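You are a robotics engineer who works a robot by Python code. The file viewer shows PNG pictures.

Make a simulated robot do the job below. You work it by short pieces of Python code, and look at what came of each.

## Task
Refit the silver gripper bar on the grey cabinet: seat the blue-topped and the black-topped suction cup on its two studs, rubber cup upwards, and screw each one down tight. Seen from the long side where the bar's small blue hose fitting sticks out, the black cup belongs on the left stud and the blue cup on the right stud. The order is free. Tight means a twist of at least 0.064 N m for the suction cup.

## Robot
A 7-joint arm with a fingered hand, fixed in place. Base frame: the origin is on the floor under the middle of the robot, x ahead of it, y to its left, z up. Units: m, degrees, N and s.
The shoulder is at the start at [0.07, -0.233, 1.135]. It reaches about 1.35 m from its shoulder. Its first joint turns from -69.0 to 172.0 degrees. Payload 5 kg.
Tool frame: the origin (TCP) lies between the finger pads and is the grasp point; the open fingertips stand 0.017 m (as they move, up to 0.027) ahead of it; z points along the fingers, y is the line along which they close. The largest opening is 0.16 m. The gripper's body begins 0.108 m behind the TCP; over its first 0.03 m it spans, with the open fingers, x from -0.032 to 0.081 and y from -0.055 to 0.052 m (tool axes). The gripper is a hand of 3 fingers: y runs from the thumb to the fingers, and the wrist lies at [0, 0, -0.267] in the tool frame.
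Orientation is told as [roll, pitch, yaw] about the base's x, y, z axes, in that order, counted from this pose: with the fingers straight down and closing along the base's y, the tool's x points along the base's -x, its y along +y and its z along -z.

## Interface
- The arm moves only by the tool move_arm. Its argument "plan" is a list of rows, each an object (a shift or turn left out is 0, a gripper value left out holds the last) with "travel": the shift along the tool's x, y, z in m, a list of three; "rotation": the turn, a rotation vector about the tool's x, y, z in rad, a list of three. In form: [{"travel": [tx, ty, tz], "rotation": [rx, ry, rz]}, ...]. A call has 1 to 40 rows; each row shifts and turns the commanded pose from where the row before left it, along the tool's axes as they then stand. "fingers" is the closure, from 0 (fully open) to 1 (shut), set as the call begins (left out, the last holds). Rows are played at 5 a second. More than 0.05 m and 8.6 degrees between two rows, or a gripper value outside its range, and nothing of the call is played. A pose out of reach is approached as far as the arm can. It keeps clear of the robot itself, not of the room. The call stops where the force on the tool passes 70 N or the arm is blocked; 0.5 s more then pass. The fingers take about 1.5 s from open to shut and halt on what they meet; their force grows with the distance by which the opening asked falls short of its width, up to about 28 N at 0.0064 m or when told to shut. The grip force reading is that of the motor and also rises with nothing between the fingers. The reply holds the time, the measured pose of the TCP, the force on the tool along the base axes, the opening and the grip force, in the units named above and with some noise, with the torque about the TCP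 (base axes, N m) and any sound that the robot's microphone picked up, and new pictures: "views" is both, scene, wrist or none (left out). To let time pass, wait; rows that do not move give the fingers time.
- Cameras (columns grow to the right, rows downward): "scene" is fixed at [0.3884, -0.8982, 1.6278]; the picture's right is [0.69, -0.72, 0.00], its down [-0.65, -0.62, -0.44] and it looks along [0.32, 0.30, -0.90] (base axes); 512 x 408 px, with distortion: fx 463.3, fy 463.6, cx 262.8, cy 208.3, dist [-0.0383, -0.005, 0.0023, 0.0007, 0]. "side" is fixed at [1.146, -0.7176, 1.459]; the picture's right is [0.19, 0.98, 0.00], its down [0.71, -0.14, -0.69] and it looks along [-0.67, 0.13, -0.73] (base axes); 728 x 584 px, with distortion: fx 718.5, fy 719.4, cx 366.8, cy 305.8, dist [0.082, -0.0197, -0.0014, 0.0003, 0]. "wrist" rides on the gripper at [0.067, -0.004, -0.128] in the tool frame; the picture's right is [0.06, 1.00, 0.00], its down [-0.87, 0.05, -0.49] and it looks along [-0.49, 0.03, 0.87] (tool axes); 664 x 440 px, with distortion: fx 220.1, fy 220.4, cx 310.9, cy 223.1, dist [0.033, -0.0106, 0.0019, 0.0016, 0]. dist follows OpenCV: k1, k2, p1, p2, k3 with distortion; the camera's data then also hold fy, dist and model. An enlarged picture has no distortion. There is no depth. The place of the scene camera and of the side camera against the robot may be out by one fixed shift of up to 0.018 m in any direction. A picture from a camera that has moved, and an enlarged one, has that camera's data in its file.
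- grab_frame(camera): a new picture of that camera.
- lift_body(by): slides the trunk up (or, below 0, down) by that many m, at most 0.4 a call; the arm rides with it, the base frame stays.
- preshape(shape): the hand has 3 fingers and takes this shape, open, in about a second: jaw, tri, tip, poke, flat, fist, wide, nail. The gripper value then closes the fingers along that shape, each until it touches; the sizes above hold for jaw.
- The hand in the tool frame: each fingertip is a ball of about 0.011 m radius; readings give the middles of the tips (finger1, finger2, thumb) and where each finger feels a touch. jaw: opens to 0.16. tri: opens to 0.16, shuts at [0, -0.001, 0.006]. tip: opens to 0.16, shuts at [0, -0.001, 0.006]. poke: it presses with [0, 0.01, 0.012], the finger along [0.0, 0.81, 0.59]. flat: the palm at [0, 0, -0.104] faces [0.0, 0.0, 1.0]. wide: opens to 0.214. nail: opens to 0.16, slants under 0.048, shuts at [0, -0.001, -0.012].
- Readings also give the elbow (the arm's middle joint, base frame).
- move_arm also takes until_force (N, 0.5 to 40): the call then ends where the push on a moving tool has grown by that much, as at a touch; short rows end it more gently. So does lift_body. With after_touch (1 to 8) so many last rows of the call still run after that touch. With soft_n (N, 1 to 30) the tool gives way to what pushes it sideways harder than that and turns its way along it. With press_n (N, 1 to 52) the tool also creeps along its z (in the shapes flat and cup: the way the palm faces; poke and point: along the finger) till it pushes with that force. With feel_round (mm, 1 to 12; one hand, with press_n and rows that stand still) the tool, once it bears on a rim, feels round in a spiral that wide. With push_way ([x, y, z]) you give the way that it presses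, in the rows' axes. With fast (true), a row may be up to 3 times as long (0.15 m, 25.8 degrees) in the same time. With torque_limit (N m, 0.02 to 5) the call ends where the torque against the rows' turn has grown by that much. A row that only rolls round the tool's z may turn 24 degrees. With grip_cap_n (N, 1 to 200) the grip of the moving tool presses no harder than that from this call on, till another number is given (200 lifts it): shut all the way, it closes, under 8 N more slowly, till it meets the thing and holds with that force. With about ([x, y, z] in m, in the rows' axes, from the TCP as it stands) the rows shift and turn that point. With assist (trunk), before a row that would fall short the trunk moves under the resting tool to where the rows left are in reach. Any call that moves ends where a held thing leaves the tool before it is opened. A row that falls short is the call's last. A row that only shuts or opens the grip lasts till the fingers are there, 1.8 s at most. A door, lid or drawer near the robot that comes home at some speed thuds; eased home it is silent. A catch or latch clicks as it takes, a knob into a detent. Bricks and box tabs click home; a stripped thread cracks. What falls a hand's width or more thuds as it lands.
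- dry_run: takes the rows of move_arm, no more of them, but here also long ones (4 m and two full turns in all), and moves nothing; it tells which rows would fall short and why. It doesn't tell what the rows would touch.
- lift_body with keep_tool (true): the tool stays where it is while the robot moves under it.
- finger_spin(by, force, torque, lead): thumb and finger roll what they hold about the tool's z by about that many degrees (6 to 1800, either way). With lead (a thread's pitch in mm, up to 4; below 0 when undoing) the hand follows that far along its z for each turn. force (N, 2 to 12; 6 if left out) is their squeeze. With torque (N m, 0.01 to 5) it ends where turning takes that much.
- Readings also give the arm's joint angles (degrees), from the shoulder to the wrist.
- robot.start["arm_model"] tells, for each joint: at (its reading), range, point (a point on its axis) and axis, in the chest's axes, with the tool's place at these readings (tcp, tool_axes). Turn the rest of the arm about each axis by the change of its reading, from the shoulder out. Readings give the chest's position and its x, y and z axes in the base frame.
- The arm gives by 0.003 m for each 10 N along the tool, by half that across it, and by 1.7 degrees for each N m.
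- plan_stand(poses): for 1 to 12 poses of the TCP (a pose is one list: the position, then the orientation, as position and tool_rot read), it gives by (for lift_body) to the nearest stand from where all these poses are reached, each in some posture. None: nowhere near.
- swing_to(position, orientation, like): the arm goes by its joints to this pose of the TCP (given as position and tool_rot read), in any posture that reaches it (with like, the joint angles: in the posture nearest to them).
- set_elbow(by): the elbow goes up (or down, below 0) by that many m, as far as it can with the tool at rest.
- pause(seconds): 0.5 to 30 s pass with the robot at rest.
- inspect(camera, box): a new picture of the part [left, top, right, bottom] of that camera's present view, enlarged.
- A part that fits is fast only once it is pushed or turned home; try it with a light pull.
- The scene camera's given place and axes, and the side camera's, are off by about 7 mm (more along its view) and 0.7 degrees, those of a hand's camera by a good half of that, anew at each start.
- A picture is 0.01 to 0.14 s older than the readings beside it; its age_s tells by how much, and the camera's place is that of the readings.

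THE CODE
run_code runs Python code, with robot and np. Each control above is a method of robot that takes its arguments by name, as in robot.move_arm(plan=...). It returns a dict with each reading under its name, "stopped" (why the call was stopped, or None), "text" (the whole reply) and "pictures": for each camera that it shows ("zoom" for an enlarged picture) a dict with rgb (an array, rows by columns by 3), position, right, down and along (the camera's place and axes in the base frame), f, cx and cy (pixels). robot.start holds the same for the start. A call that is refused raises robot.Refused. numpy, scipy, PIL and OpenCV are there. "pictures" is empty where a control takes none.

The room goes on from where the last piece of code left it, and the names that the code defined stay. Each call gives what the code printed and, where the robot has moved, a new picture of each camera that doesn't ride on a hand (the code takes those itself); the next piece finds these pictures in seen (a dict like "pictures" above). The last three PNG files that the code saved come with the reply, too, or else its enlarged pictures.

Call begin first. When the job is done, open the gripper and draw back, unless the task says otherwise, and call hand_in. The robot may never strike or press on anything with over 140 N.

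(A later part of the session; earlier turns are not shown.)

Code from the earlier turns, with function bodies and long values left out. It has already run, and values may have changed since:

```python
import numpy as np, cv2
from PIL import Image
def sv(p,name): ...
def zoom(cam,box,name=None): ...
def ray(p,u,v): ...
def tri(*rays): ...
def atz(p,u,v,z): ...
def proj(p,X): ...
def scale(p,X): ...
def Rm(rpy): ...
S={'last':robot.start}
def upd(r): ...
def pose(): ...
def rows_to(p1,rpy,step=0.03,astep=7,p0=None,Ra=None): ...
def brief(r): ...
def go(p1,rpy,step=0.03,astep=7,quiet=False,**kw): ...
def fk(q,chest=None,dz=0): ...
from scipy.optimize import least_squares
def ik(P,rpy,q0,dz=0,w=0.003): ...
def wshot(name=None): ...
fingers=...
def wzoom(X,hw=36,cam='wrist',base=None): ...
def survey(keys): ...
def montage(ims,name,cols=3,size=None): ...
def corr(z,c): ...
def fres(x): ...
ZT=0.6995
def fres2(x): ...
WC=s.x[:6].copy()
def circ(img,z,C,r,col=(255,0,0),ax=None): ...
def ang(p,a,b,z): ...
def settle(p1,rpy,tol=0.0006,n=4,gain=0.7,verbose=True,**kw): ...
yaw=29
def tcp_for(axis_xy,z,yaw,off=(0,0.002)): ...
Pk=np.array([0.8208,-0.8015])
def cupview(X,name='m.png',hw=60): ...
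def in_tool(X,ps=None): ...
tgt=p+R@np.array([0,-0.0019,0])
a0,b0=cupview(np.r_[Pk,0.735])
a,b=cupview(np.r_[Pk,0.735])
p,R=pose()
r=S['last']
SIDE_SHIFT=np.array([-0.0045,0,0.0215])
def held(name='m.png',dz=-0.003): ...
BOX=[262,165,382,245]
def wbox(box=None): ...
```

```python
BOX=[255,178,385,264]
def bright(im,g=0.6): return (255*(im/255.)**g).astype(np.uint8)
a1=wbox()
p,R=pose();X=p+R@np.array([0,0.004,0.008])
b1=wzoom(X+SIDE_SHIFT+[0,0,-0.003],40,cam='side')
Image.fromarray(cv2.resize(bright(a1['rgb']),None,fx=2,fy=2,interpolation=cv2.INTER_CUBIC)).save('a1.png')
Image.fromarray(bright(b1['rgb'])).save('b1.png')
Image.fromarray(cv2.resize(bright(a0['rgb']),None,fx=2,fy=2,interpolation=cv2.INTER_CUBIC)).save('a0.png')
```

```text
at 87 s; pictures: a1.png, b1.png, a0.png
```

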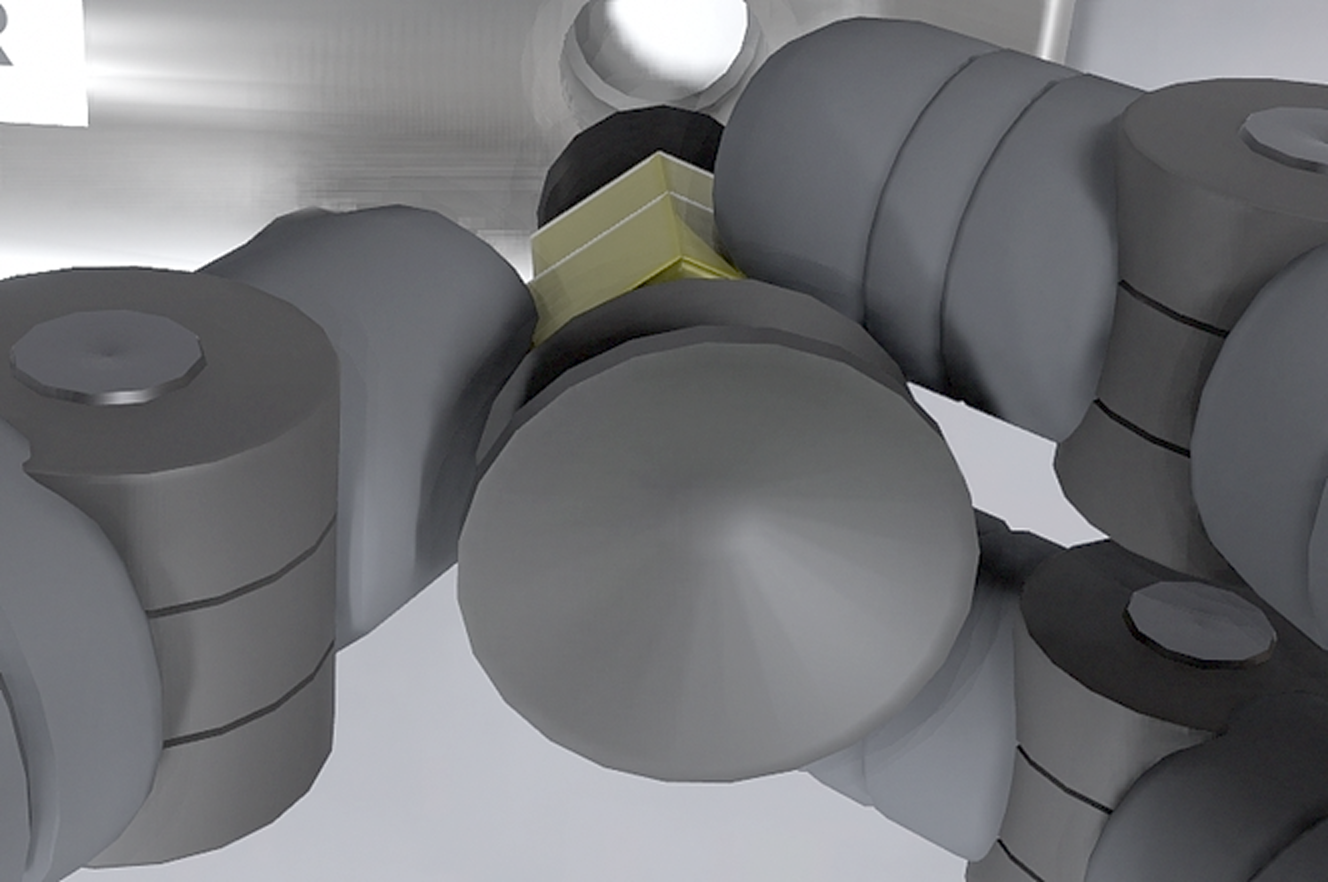

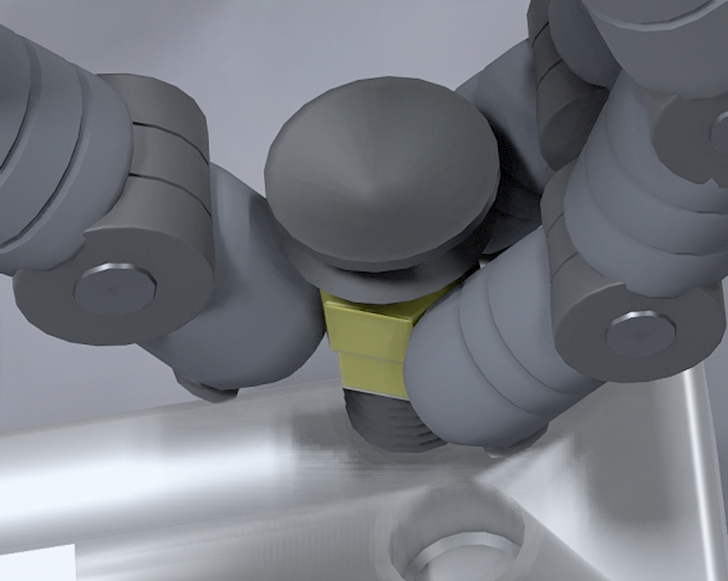

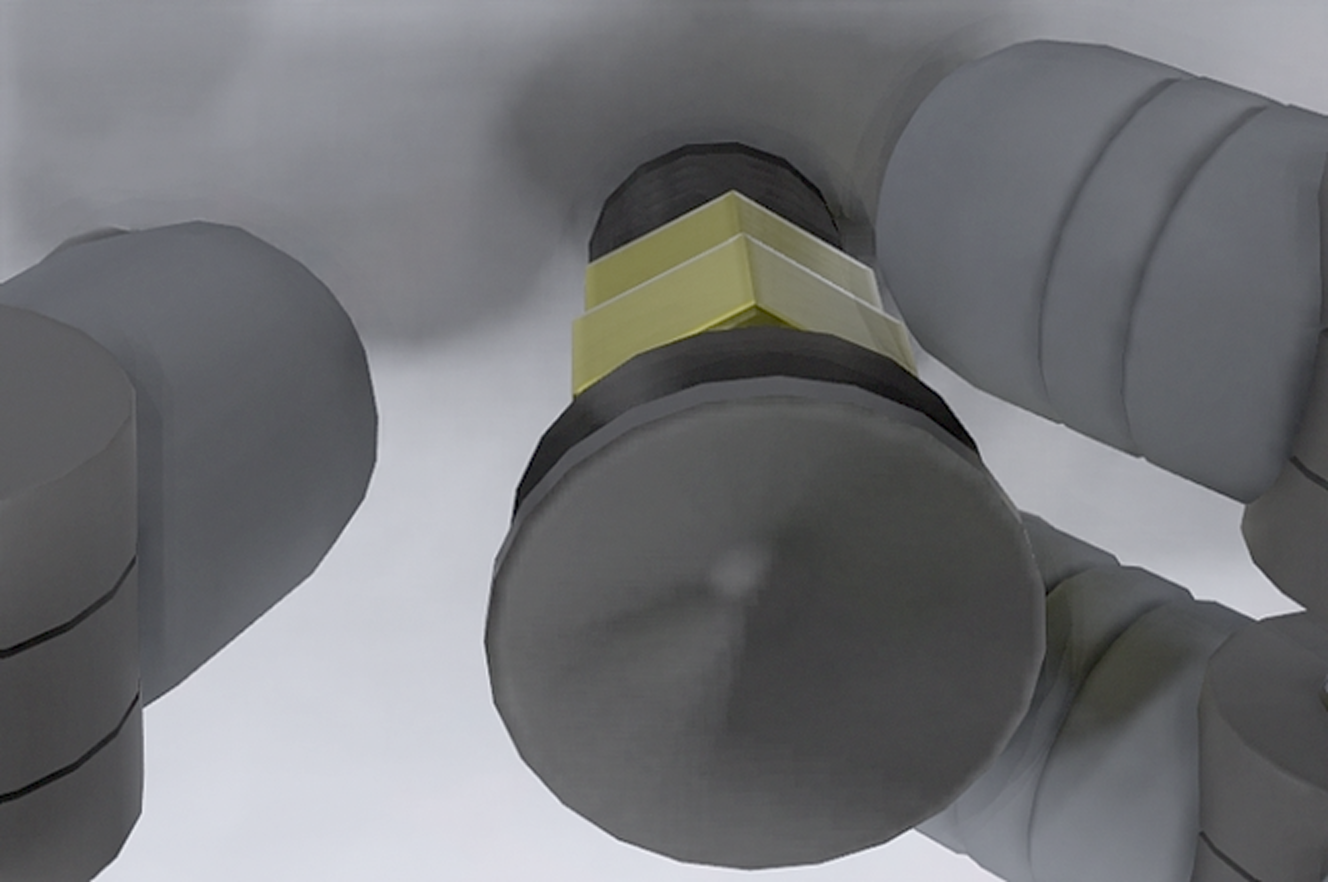

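```python
def circ_res(z,pts,C,n,r,sc=2):
    out=[]
    for u,v in pts:
        o,d=ray(z,(u+.5)/sc-.5,(v+.5)/sc-.5);t=((C-o)@n)/(d@n);out.append(np.linalg.norm(o+t*d-C)-r)
    return out
ref={'top':[(770,396),(634,427),(485,640),(518,753),(620,840),(751,869),(885,843),(993,761),(1046,630),(1025,524),(960,443)],
'base':[(728,142),(660,157),(608,199),(590,245),(785,162),(825,200),(840,240)],
'bel':[(760,327),(640,355),(544,436),(880,350),(950,410)]}
def cupres(z,P,B,n,sh):
    return np.r_[circ_res(z,P['top'],B+n*sh[0],n,sh[1]),circ_res(z,P['base'],B,n,sh[2]),circ_res(z,P.get('bel',[]),B+n*sh[3],n,sh[4])]
zr=corr(a0,WC)
f=lambda x:np.r_[cupres(zr,ref,np.array([x[0],x[1],ZT]),np.array([0,0,1.]),x[2:]),0.02*(x[2:]-[.047,.0145,.0085,.037,.0133])]
s=least_squares(f,[.821,-.801,.047,.0145,.0085,.037,.0133],x_scale=.001);print(s.x,np.abs(s.fun).max());SH=s.x[2:].copy()
def fitcup(z,P):
    zc=corr(z,WC);p,R=z['pose']
    def un(x):
        n=np.array([x[3],x[4],-1.]);n/=np.linalg.norm(n);return p+R@x[:3],R@n
    s=least_squares(lambda x:np.r_[cupres(zc,P,*un(x),SH),0.05*(x[2]-0.0335)],[0,0.003,0.033,0,0],x_scale=[.001]*3+[.02]*2)
    print('base in tool',s.x[:3],'lean (top toward tool x,y) deg',np.degrees(s.x[3:]),'res',np.abs(s.fun).max(),'base in world',un(s.x)[0],'axis',un(s.x)[1])
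    return s.x
fitcup(a0,ref)
P1={'top':[(720,341),(600,373),(458,560),(479,650),(570,744),(690,781),(760,778),(880,727),(960,620),(978,545),(940,435),(850,366)],
'base':[(665,106),(610,116),(565,150),(538,205),(710,116)],'bel':[(715,278),(600,301),(525,360),(820,297),(890,352)]}
cx=fitcup(a1,P1)
```

```text
[ 0.8218 -0.8002  0.0483  0.0143  0.0086  0.0382  0.0131] 0.0002965715805215638
base in tool [-0.0015  0.0064  0.0339] lean (top toward tool x,y) deg [-0.0154  0.1471] res 0.0003125035128983336 base in world [ 0.8218 -0.8002  0.6995] axis [ 0.0007 -0.0007  1.    ]
base in tool [-0.0009  0.0026  0.0325] lean (top toward tool x,y) deg [-0.3788  2.4505] res 0.0002785253133595709 base in world [ 0.6594 -0.7784  0.7596] axis [0.0032 0.0445 0.999 ]
at 87 s; pictures: none, as the robot has not moved
```

```python
def cup_world(cx):
    p,R=pose();n=np.array([cx[3],cx[4],-1.]);n/=np.linalg.norm(n);return p+R@cx[:3],R@n
def upright_rpy(cx,yaw):
    n=np.array([cx[3],cx[4],-1.]);n/=np.linalg.norm(n)
    s=least_squares(lambda a:(Rm([a[0],a[1],yaw])@n)[:2],[0,0]);return [s.x[0],s.x[1],yaw]
def tcp_base(B,cx,rpy): return np.array(B)-Rm(rpy)@cx[:3]
rp=upright_rpy(cx,0);print(rp)
HA=np.array([0.6586,-0.7764,0.7252])
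go(tcp_base(HA+[0,0,0.004],cx,rp),rp,step=0.005,until_force=3)
settle(tcp_base(HA+[0,0,0.004],cx,rp),rp,tol=0.0007,n=5,gain=0.5)
print(cup_world(cx))
def look(name='m.png',hw=40):
    p,R=pose();X=p+R@np.array([0,0.004,0.015])
    a=wbox([255,160,385,246]);b=wzoom(X+SIDE_SHIFT,hw,cam='side')
    montage([bright(a['rgb'],.7),bright(b['rgb'],.7)],name,cols=2);return a,b
a,b=look()
```

```text
[np.float64(2.4489642085776704), np.float64(-0.3784463292437047), 0]
{'stopped': None, 'time_s': 88.8, 'position': [0.6586, -0.7798, 0.7613], 'tool_rot': [2.0, -0.6, 0.0], 'wrist_force': [0.5, 0.3, 0.5], 'moment': [0.02, -0.01, 0.02], 'gripper_width': 0.01, 'grasp_force': 12.1, 'joint angles': [84.3, 73.2, -110.1, 77.2, -63.7, 5.6, 5.2], 'elbow': [0.263, -0.7606, 1.3057]}
  err mm [-1.2 -0.6  0.2] [-0.45  0.22  0.01]
  err mm [-0.3  1.   0.1] [ 0.05 -0.18 -0.01]
  err mm [-0.2  0.2 -0.2] [ 0.05 -0.18 -0.01]
{'stopped': None, 'time_s': 90.8, 'position': [0.6576, -0.7806, 0.7617], 'tool_rot': [2.5, -0.2, 0.0], 'wrist_force': [-0.3, 0.6, -0.1], 'moment': [0.0, 0.04, 0.02], 'gripper_width': 0.01, 'grasp_force': 11.8, 'joint angles': [84.2, 73.1, -110.1, 76.6, -64.1, 6.2, 4.9], 'elbow': [0.264, -0.7607, 1.3077]}
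(array([ 0.6587, -0.7766,  0.7294]), array([ 0.0031, -0.0009,  1.    ]))
at 91 s; pictures: scene, side, m.png
```

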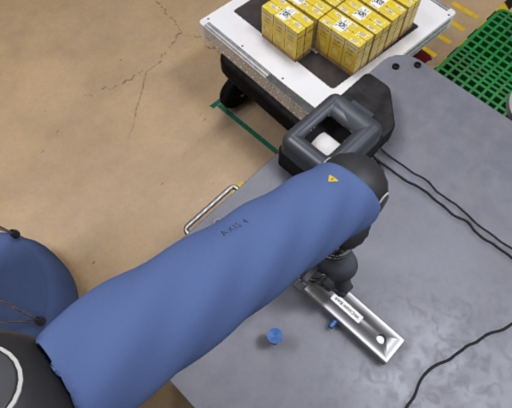

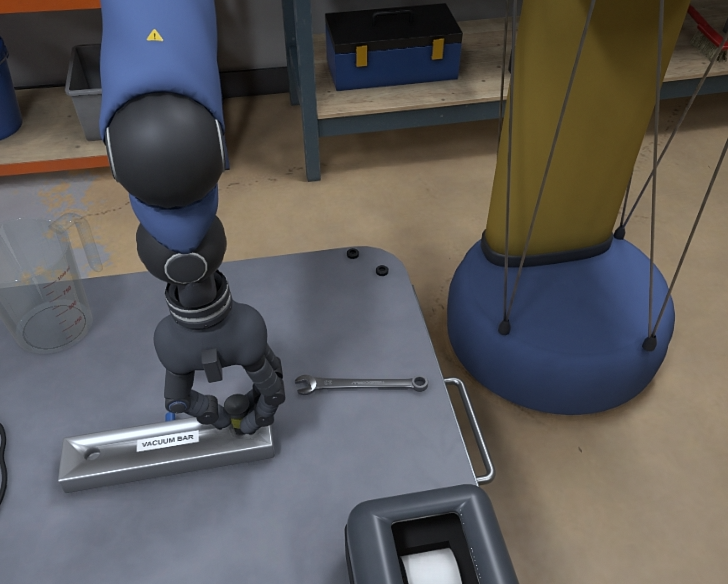

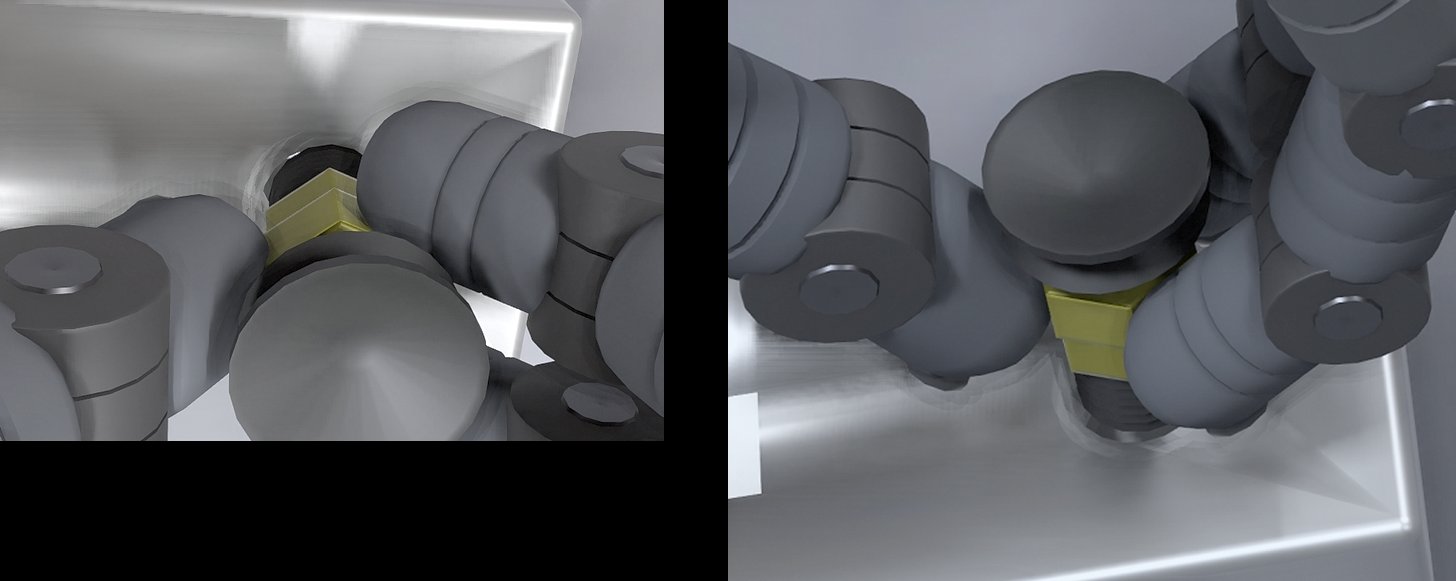

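```python
def wrows(d,n):
    p,R=pose();return [{'travel':(R.T@np.array(d)/n).tolist()}]*n
r=upd(robot.move_arm(plan=wrows([0,0,-0.016],20),until_force=2.5));print(r['text'])
r=upd(robot.pause(seconds=0.8));print(r['mean force'],cup_world(cx))
a,b=look()
```

```text
time_s: 94.6
position: [0.6575, -0.779, 0.7495]
tool_rot: [2.5, -0.2, -0.1]
wrist_force: [1.2, -1.3, -2.4]
moment: [-0.02, -0.02, -0.02]
gripper_width: 0.0095
grasp_force: 11.5
shape: tip
fingertips: [[0.0151, 0.0149, 0.0058], [-0.0155, 0.013, 0.0057], [0.0002, -0.0162, 0.0053]]
touch: [[0.0101, 0.0107, 0.0045], [-0.008, 0.0099, 0.005], [-0.0004, -0.0067, 0.0052]]
joint angles: [83.1, 72.7, -110.1, 76.2, -63.0, 6.2, 5.0]
elbow: [0.2665, -0.7575, 1.3019]
joints allow a turn about the tool's z of: [170.0, -180.0]
trunk travel left (down, up): [-0.73, 0.21]
chest position: [0.0053, -0.0095, 1.3403]
chest axes: [[1.0, 0.0, -0.0036], [0.0, 1.0, 0.0069], [0.0036, -0.0069, 1.0]]
stopped in row 16: the force on the tool changed by as much as was asked; the commanded pose now lies on the row's line, as far along as the tool got
[0.86, -1.08, -1.66] (array([ 0.6581, -0.7763,  0.7172]), array([ 0.0031, -0.0009,  1.    ]))
at 95 s; pictures: scene, side, m.png
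```

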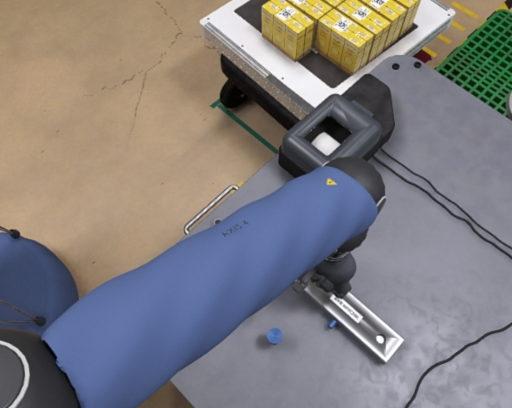

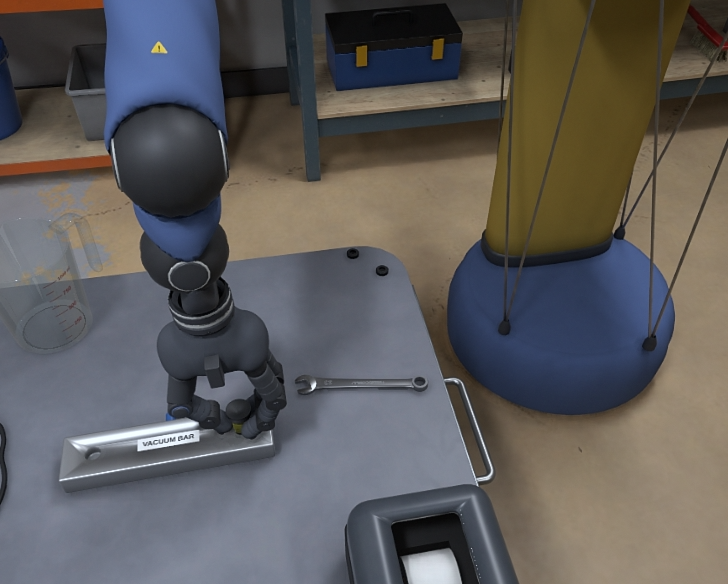

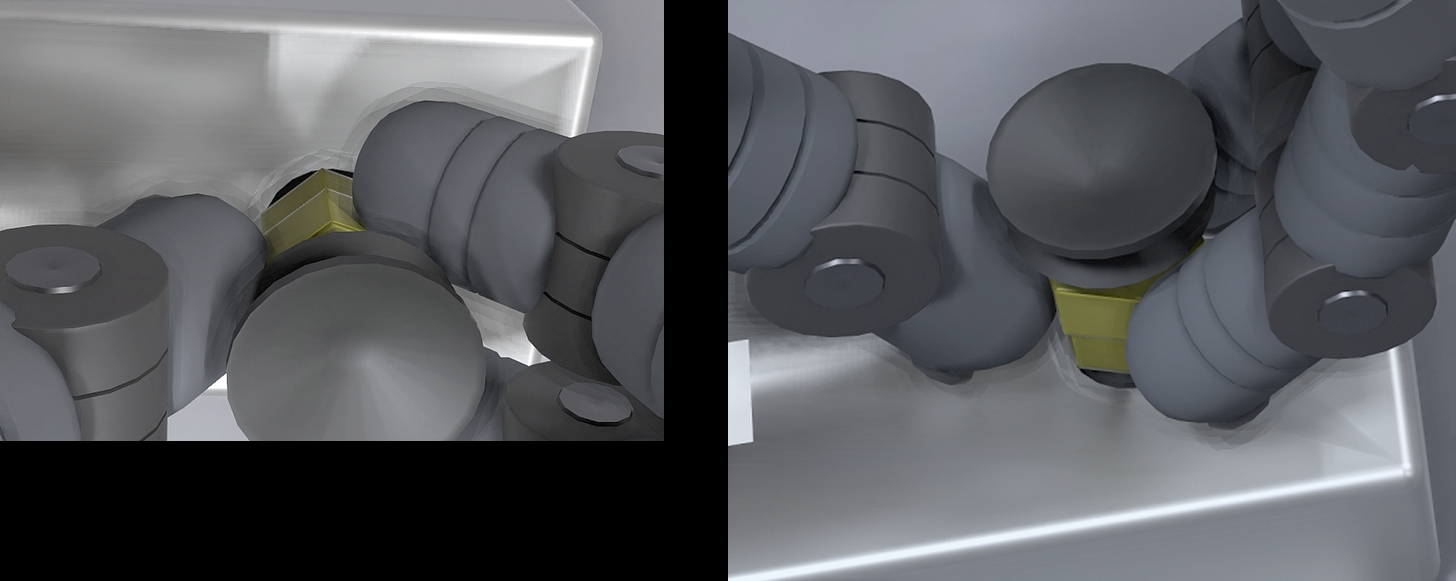

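```python
r=fingers(0.82,n=5);print(r['gripper_width'],r.get('touch'),r['mean force'])
a,b=look()
a2=wbox();Image.fromarray(cv2.resize(bright(a2['rgb']),None,fx=2,fy=2,interpolation=cv2.INTER_CUBIC)).save('a1.png')
SB=[200,385,280,449]
def sbox(box): return robot.inspect(camera='side',box=box)['pictures']['zoom']
sA0=sbox(SB);Image.fromarray(bright(sA0['rgb'],.7)).save('s.png')
```

```text
0.0298 None [0.28, -0.12, 0.14]
at 97 s; pictures: scene, side, m.png, a1.png, s.png
```

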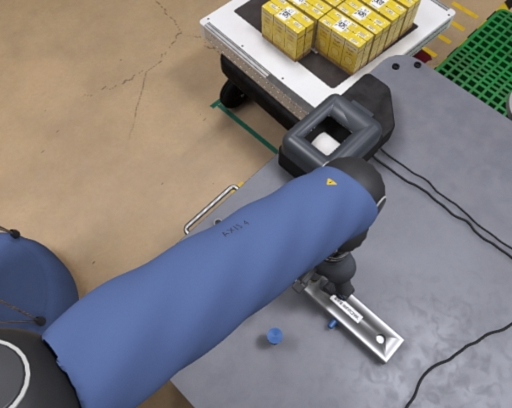

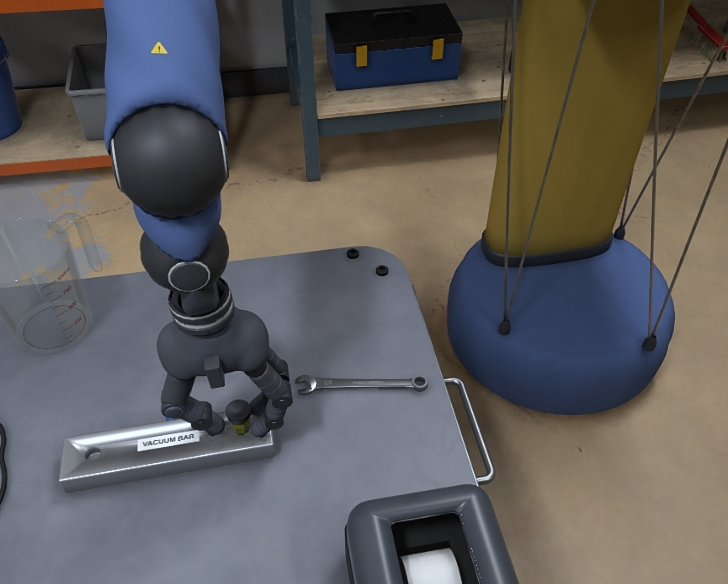

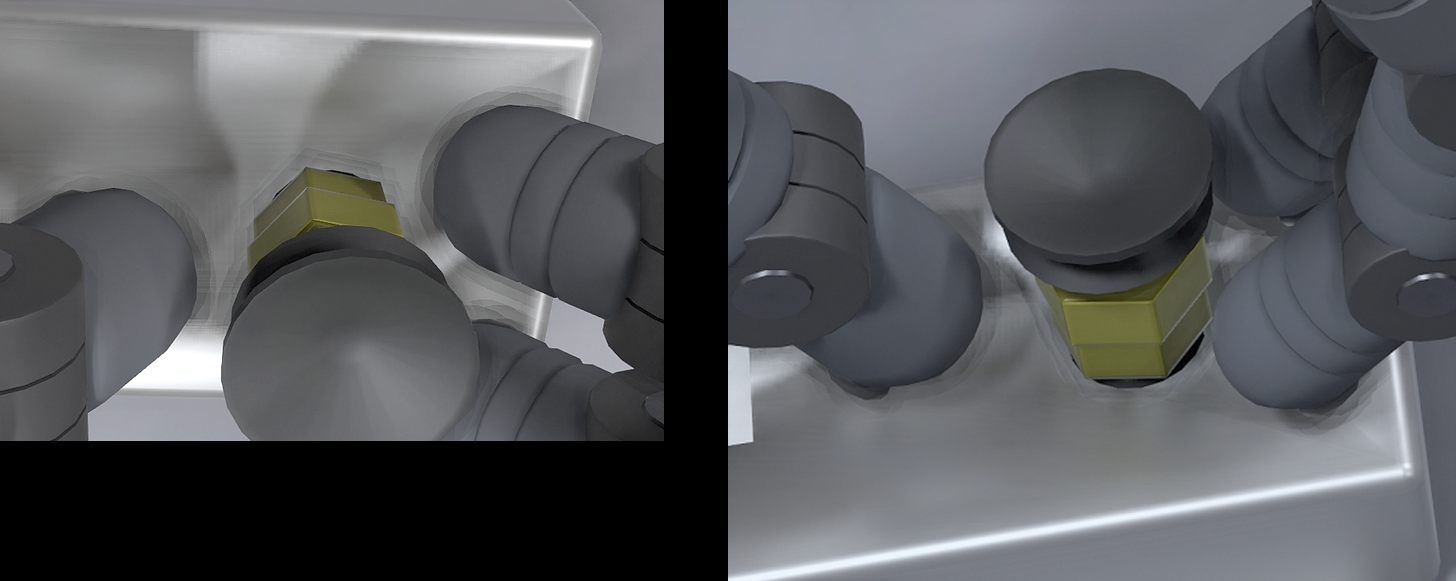

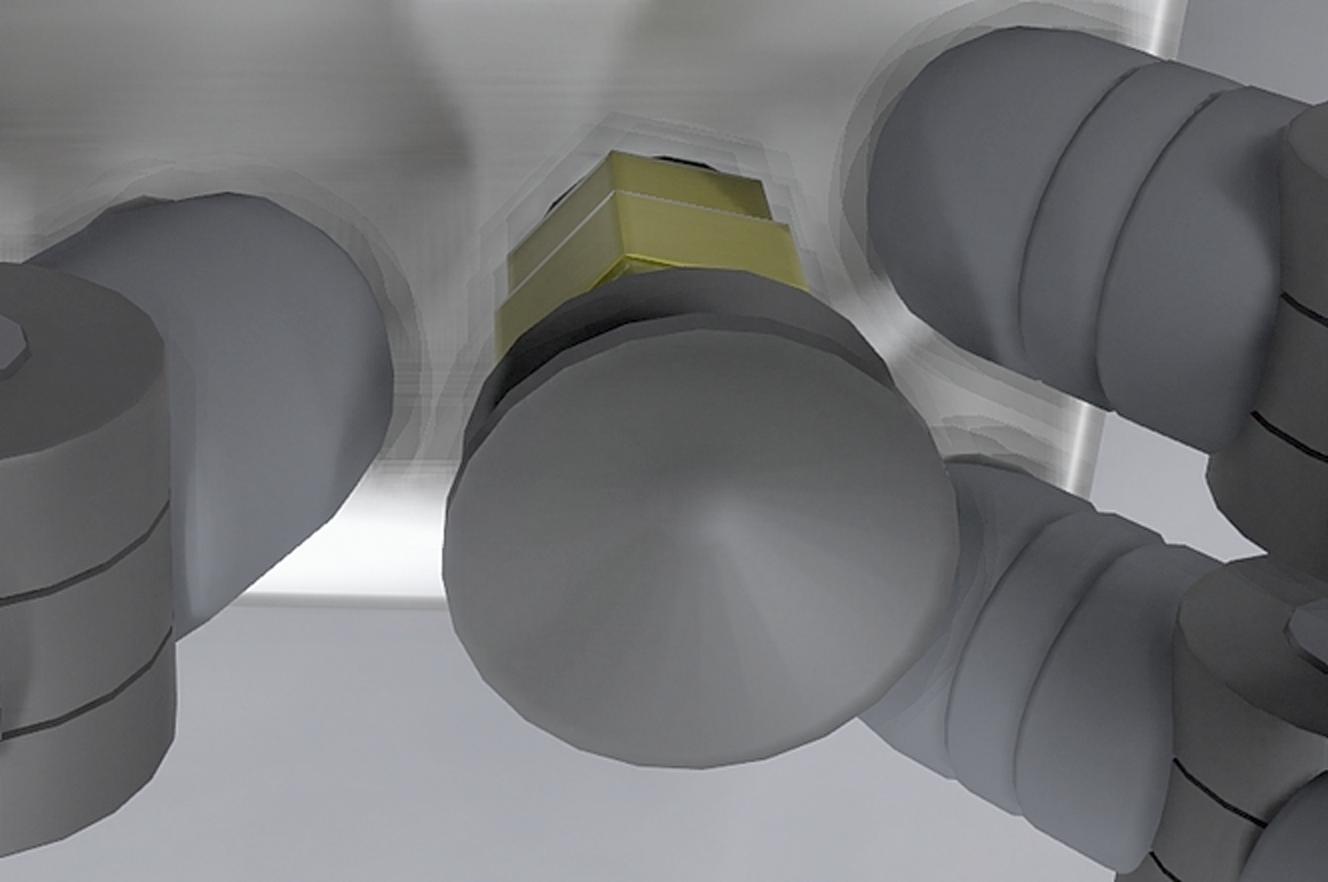

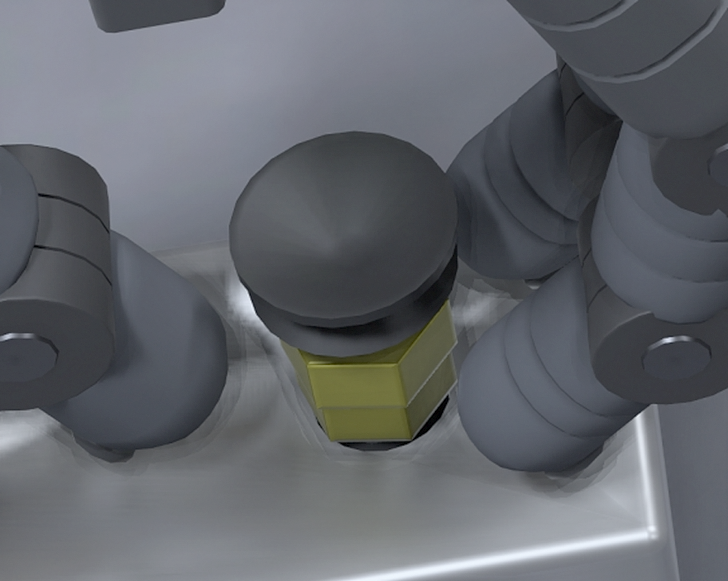

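```python
OFF=(-0.0006,0.0038)
T=tcp_for(HA[:2],0.7505,0,OFF)
go(T,[0,0,0],astep=1.5)
settle(T,[0,0,0],tol=0.0007,n=6,gain=0.5)
r=upd(robot.finger_spin(by=360,force=6,torque=0.05,lead=1.5));print(r['text'])
sA1=sbox(SB)
montage([bright(sA0['rgb'],.7),bright(sA1['rgb'],.7)],'s.png',cols=2)
```

```text
{'stopped': None, 'time_s': 98.0, 'position': [0.6574, -0.7786, 0.7513], 'tool_rot': [0.0, -0.1, -0.1], 'wrist_force': [0.0, 1.3, 0.2], 'moment': [0.0, -0.04, -0.01], 'gripper_width': 0.0298, 'grasp_force': 0.0, 'joint angles': [83.5, 72.5, -110.2, 77.4, -63.5, 3.2, 6.2], 'elbow': [0.2698, -0.7577, 1.3065]}
  err mm [ 0.6 -1.6 -0.8] [-0.   0.1 -0.1]
  err mm [ 0.2 -1.1 -0.7] [0.  0.1 0. ]
  err mm [-0.1 -0.3 -0.3] [0.  0.1 0. ]
{'stopped': None, 'time_s': 99.4, 'position': [0.6581, -0.7799, 0.7508], 'tool_rot': [0.0, -0.1, 0.0], 'wrist_force': [-0.2, 0.5, 0.4], 'moment': [-0.03, 0.01, 0.01], 'gripper_width': 0.0298, 'grasp_force': 0.1, 'joint angles': [83.4, 72.4, -110.2, 77.2, -63.5, 3.4, 6.1], 'elbow': [0.2741, -0.7588, 1.3043]}
time_s: 127.5
position: [0.6602, -0.7795, 0.747]
tool_rot: [0.3, 0.3, -0.4]
wrist_force: [0.4, 0.2, 0.8]
mean force: [-0.17, -0.08, 0.15]
moment: [-0.01, 0.0, -0.02]
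gripper_width: 0.0158
grasp_force: 0.0
shape: tip
fingertips: [[0.0152, 0.0188, 0.0065], [-0.0152, 0.0192, 0.0076], [0.0001, -0.0208, 0.0052]]
joint angles: [59.2, 72.1, -75.5, 74.4, -73.3, -4.8, 0.7]
elbow: [0.2536, -0.7554, 1.2416]
trunk travel left (down, up): [-0.73, 0.21]
chest position: [0.0049, -0.0091, 1.3398]
chest axes: [[1.0, 0.0, -0.0033], [0.0, 1.0, 0.0066], [0.0033, -0.0066, 1.0]]
fingers rolled: 360.0
strokes: 4
at 128 s; pictures: scene, side, s.png
```

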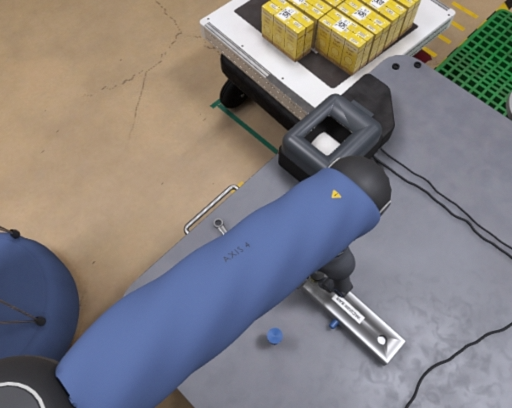

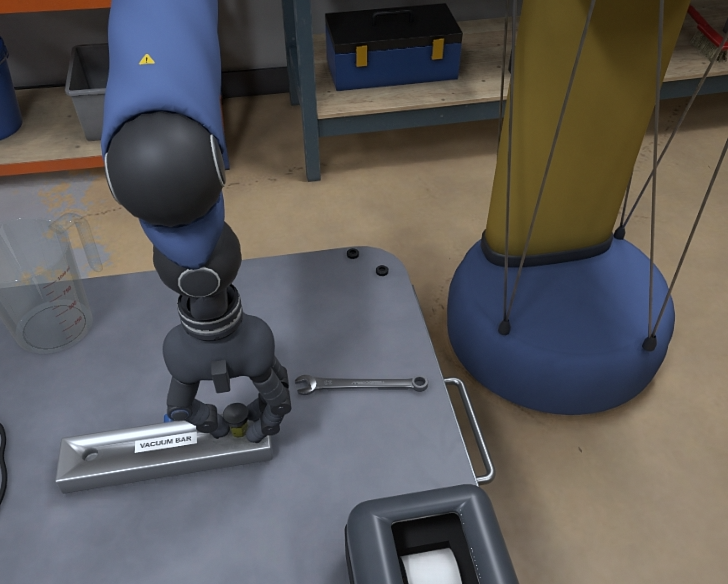

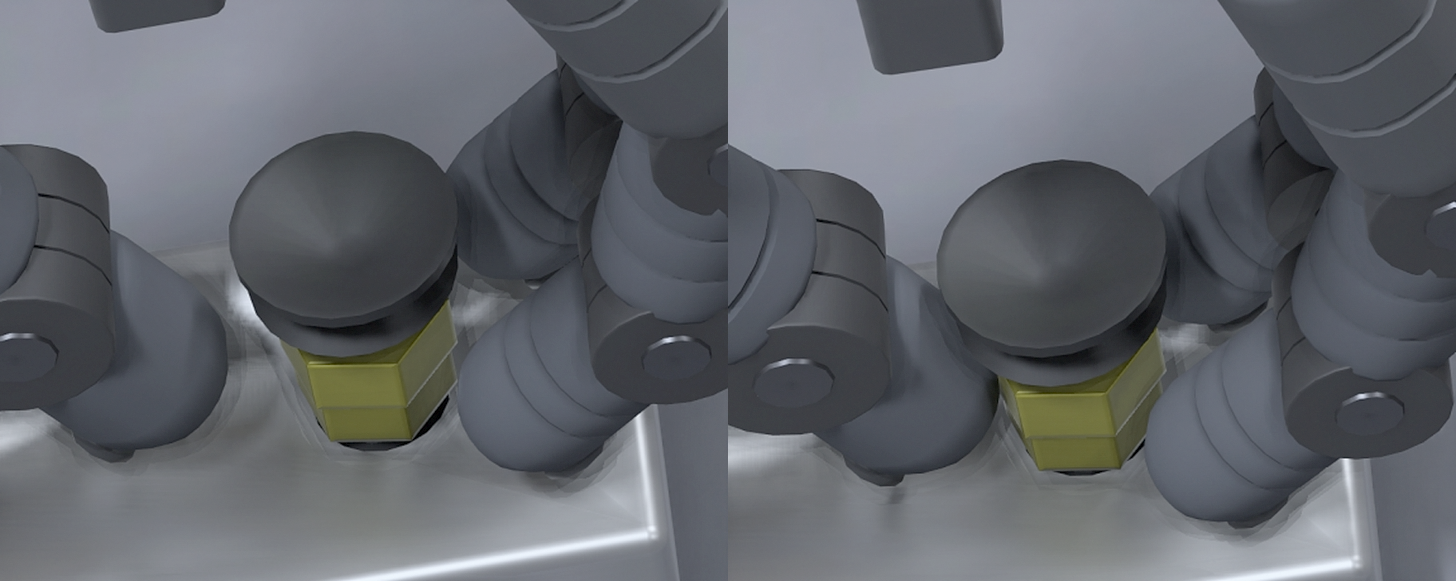

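```python
r=fingers(0.8,n=5);print(r['gripper_width'],r.get('touch'),r['mean force'])
a2=wbox();Image.fromarray(cv2.resize(bright(a2['rgb']),None,fx=2,fy=2,interpolation=cv2.INTER_CUBIC)).save('a1.png')
sv(sbox([40,360,300,568]),'s.png')
```

```text
0.0298 None [0.16, -0.05, -0.02]
at 129 s; pictures: scene, side, a1.png, s.png
```

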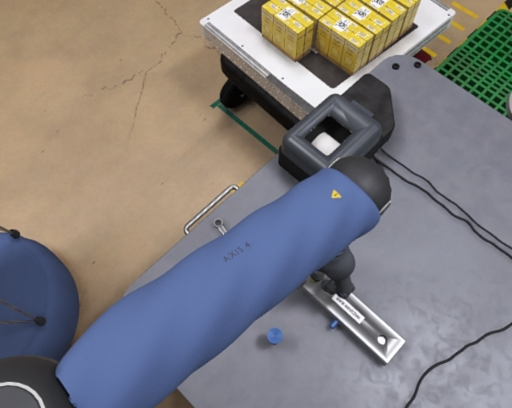

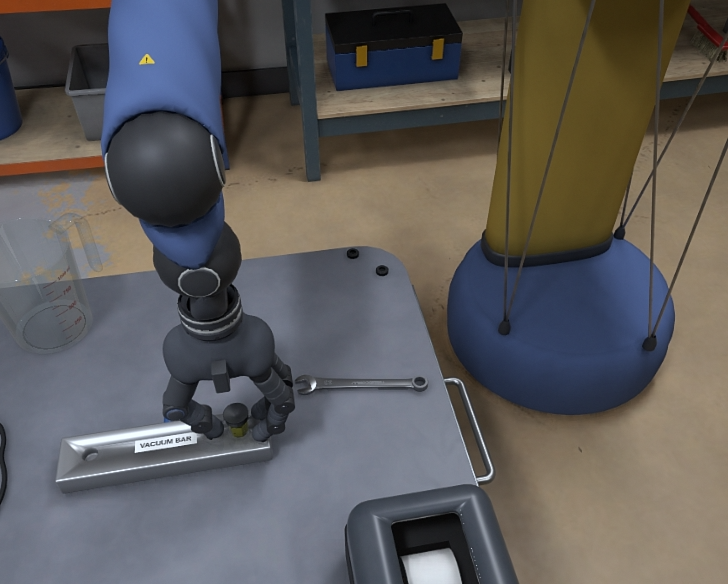

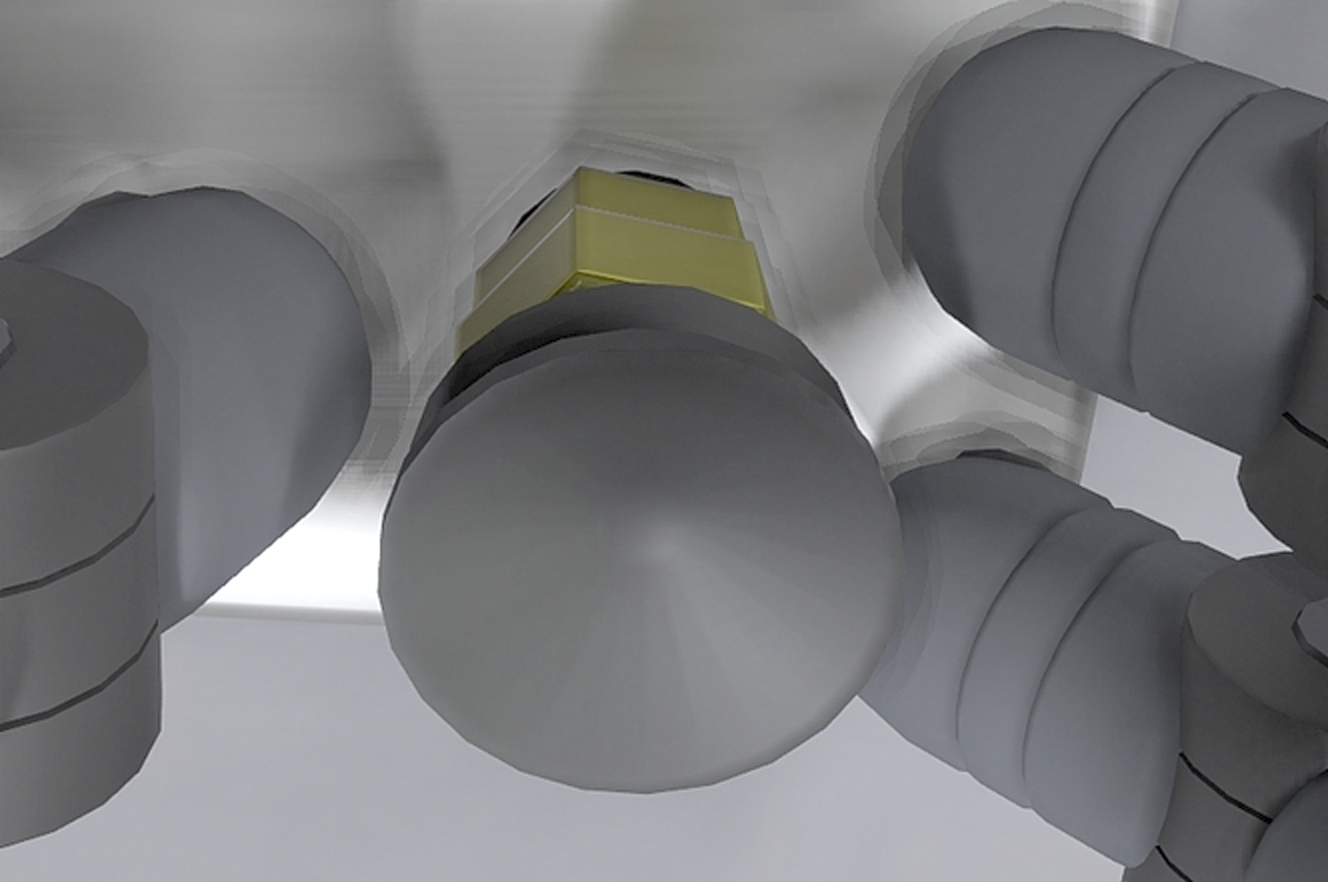

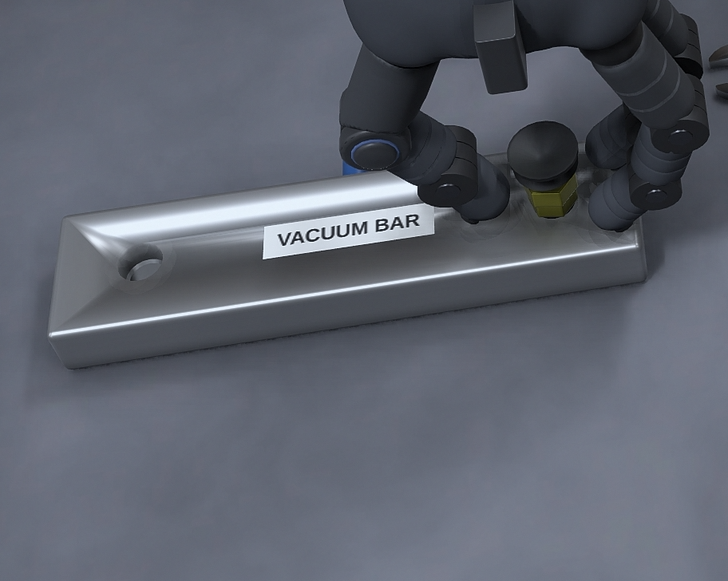

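```python
def fittop(z,pts):
    zc=corr(z,WC);n=np.array([0,0,1.]);p,R=z['pose']
    s=least_squares(lambda x:circ_res(zc,pts,x,n,SH[1]),p+[0,0,0.015],x_scale=.001)
    print('top',s.x,'in tool',R.T@(s.x-p),np.abs(s.fun).max());return s.x
t=fittop(a2,[(640,347),(520,374),(420,460),(378,575),(405,675),(470,745),(590,790),(660,792),(780,762),(860,693),(903,590),(887,485),(800,390)])
p,R=pose()
settle([t[0],t[1]-0.0005,0.7492],[0,0,0],tol=0.0008,n=5,gain=0.5)
r=upd(robot.finger_spin(by=360,force=6,torque=0.05,lead=1.0));print(r['text'])
sA2=sbox(SB)
montage([bright(sA1['rgb'],.7),bright(sA2['rgb'],.7)],'s.png',cols=2)
```

```text
top [ 0.6623 -0.7788  0.7647] in tool [-0.002   0.0008 -0.0178] 0.00017778970699598023
  err mm [2.1 0.2 2.3] [ 0.3 -0.3 -0.4]
  err mm [ 1.6 -1.7  1.4] [ 0.3 -0.3 -0.4]
  err mm [ 1.   0.8 -0.9] [ 0.1  0.  -0.3]
  err mm [-0.8 -0.1 -0.1] [-0.  -0.1  0.2]
{'stopped': None, 'time_s': 131.2, 'position': [0.6631, -0.7792, 0.7493], 'tool_rot': [0.0, 0.1, 0.2], 'wrist_force': [0.2, -0.7, 0.1], 'moment': [0.01, 0.02, -0.02], 'gripper_width': 0.0298, 'grasp_force': 0.0, 'joint angles': [59.3, 72.1, -75.4, 74.4, -73.2, -5.1, 0.3], 'elbow': [0.2511, -0.7569, 1.2392]}
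time_s: 158.6
position: [0.6615, -0.7777, 0.7467]
tool_rot: [-0.1, 0.0, -0.2]
wrist_force: [0.6, -0.6, -0.9]
mean force: [0.47, -0.05, -0.68]
moment: [-0.01, 0.01, 0.01]
gripper_width: 0.0174
grasp_force: 0.1
shape: tip
fingertips: [[0.015, 0.0187, 0.0058], [-0.0149, 0.0188, 0.007], [-0.0009, -0.0209, 0.0053]]
touch: [-, -, [-0.0013, -0.0126, -0.0045]]
joint angles: [47.5, 70.5, -57.8, 73.4, -78.0, -10.5, -1.9]
elbow: [0.2457, -0.7544, 1.2098]
trunk travel left (down, up): [-0.73, 0.21]
chest position: [0.0049, -0.0091, 1.34]
chest axes: [[1.0, 0.0, -0.0033], [0.0, 1.0, 0.0067], [0.0033, -0.0067, 1.0]]
fingers rolled: 360.0
strokes: 4
at 159 s; pictures: scene, side, s.png
```

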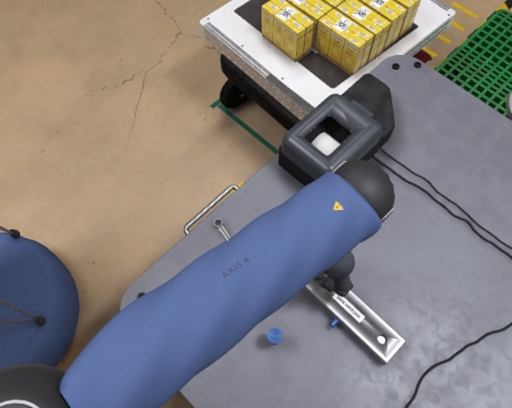

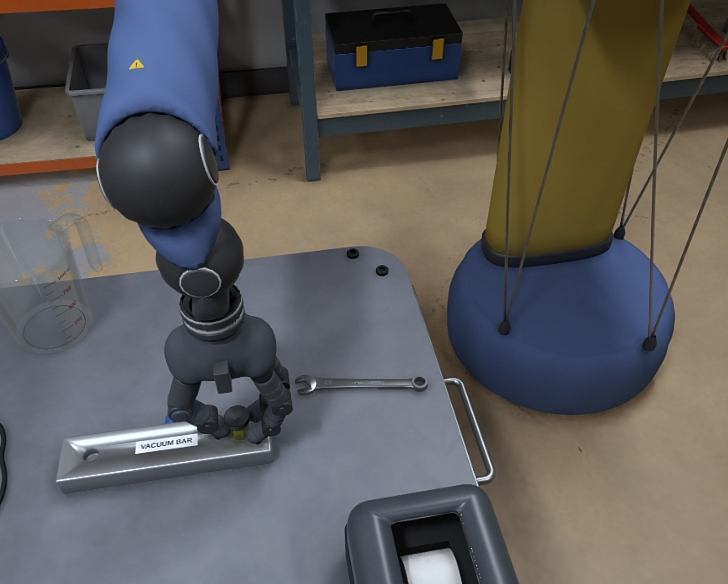

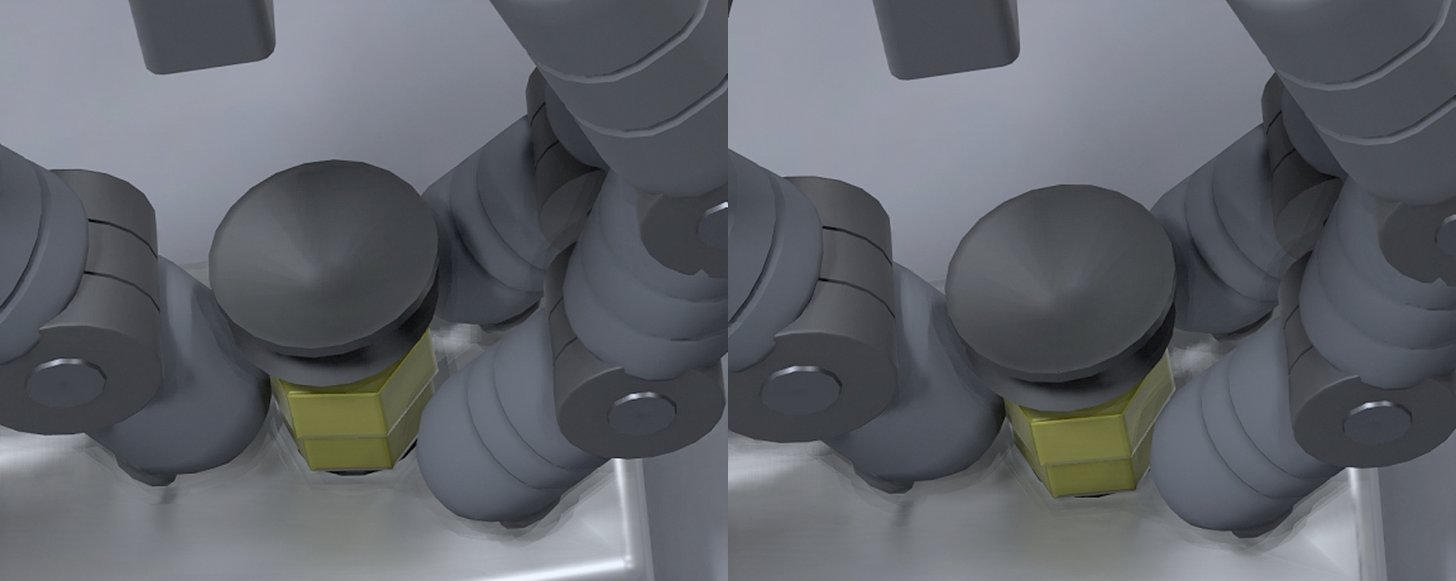

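```python
r=fingers(0.8,n=4)
settle([0.6635,-0.7782,0.7482],[0,0,0],tol=0.0009,n=4,gain=0.5,verbose=False)
r=upd(robot.finger_spin(by=360,force=6,torque=0.05,lead=1.0));print(r['text'])
sA3=sbox(SB)
montage([bright(sA2['rgb'],.7),bright(sA3['rgb'],.7)],'s.png',cols=2)
```

```text
{'stopped': None, 'time_s': 161.2, 'position': [0.6634, -0.7788, 0.748], 'tool_rot': [-0.1, 0.0, -0.2], 'wrist_force': [0.7, -0.6, 0.2], 'moment': [-0.03, -0.02, 0.02], 'gripper_width': 0.0323, 'grasp_force': 0.0, 'joint angles': [47.7, 70.3, -57.8, 73.1, -78.1, -10.6, -2.0], 'elbow': [0.2471, -0.7497, 1.2051]}
time_s: 176.7
position: [0.6639, -0.7788, 0.7473]
tool_rot: [-0.3, 0.3, -54.5]
wrist_force: [-2.3, -0.9, -0.3]
mean force: [-0.86, 0.29, -0.31]
moment: [0.03, 0.0, 0.01]
gripper_width: 0.0113
grasp_force: 0.0
shape: tip
fingertips: [[0.0153, 0.0132, 0.006], [-0.0154, 0.0128, 0.0073], [-0.0004, -0.0203, 0.0054]]
touch: [[0.0057, 0.0085, 0.0059], -, [-0.0011, -0.0126, -0.004]]
joint angles: [43.1, 68.8, -50.0, 72.2, -80.8, -13.5, 51.1]
elbow: [0.2445, -0.743, 1.1883]
trunk travel left (down, up): [-0.73, 0.21]
chest position: [0.0045, -0.0085, 1.3396]
chest axes: [[1.0, -0.0001, -0.0031], [0.0001, 1.0, 0.0067], [0.0031, -0.0067, 1.0]]
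fingers rolled: 115.0
strokes: 3
stopped: the twist at the wrist rose to the torque asked for
at 177 s; pictures: scene, side, s.png
```

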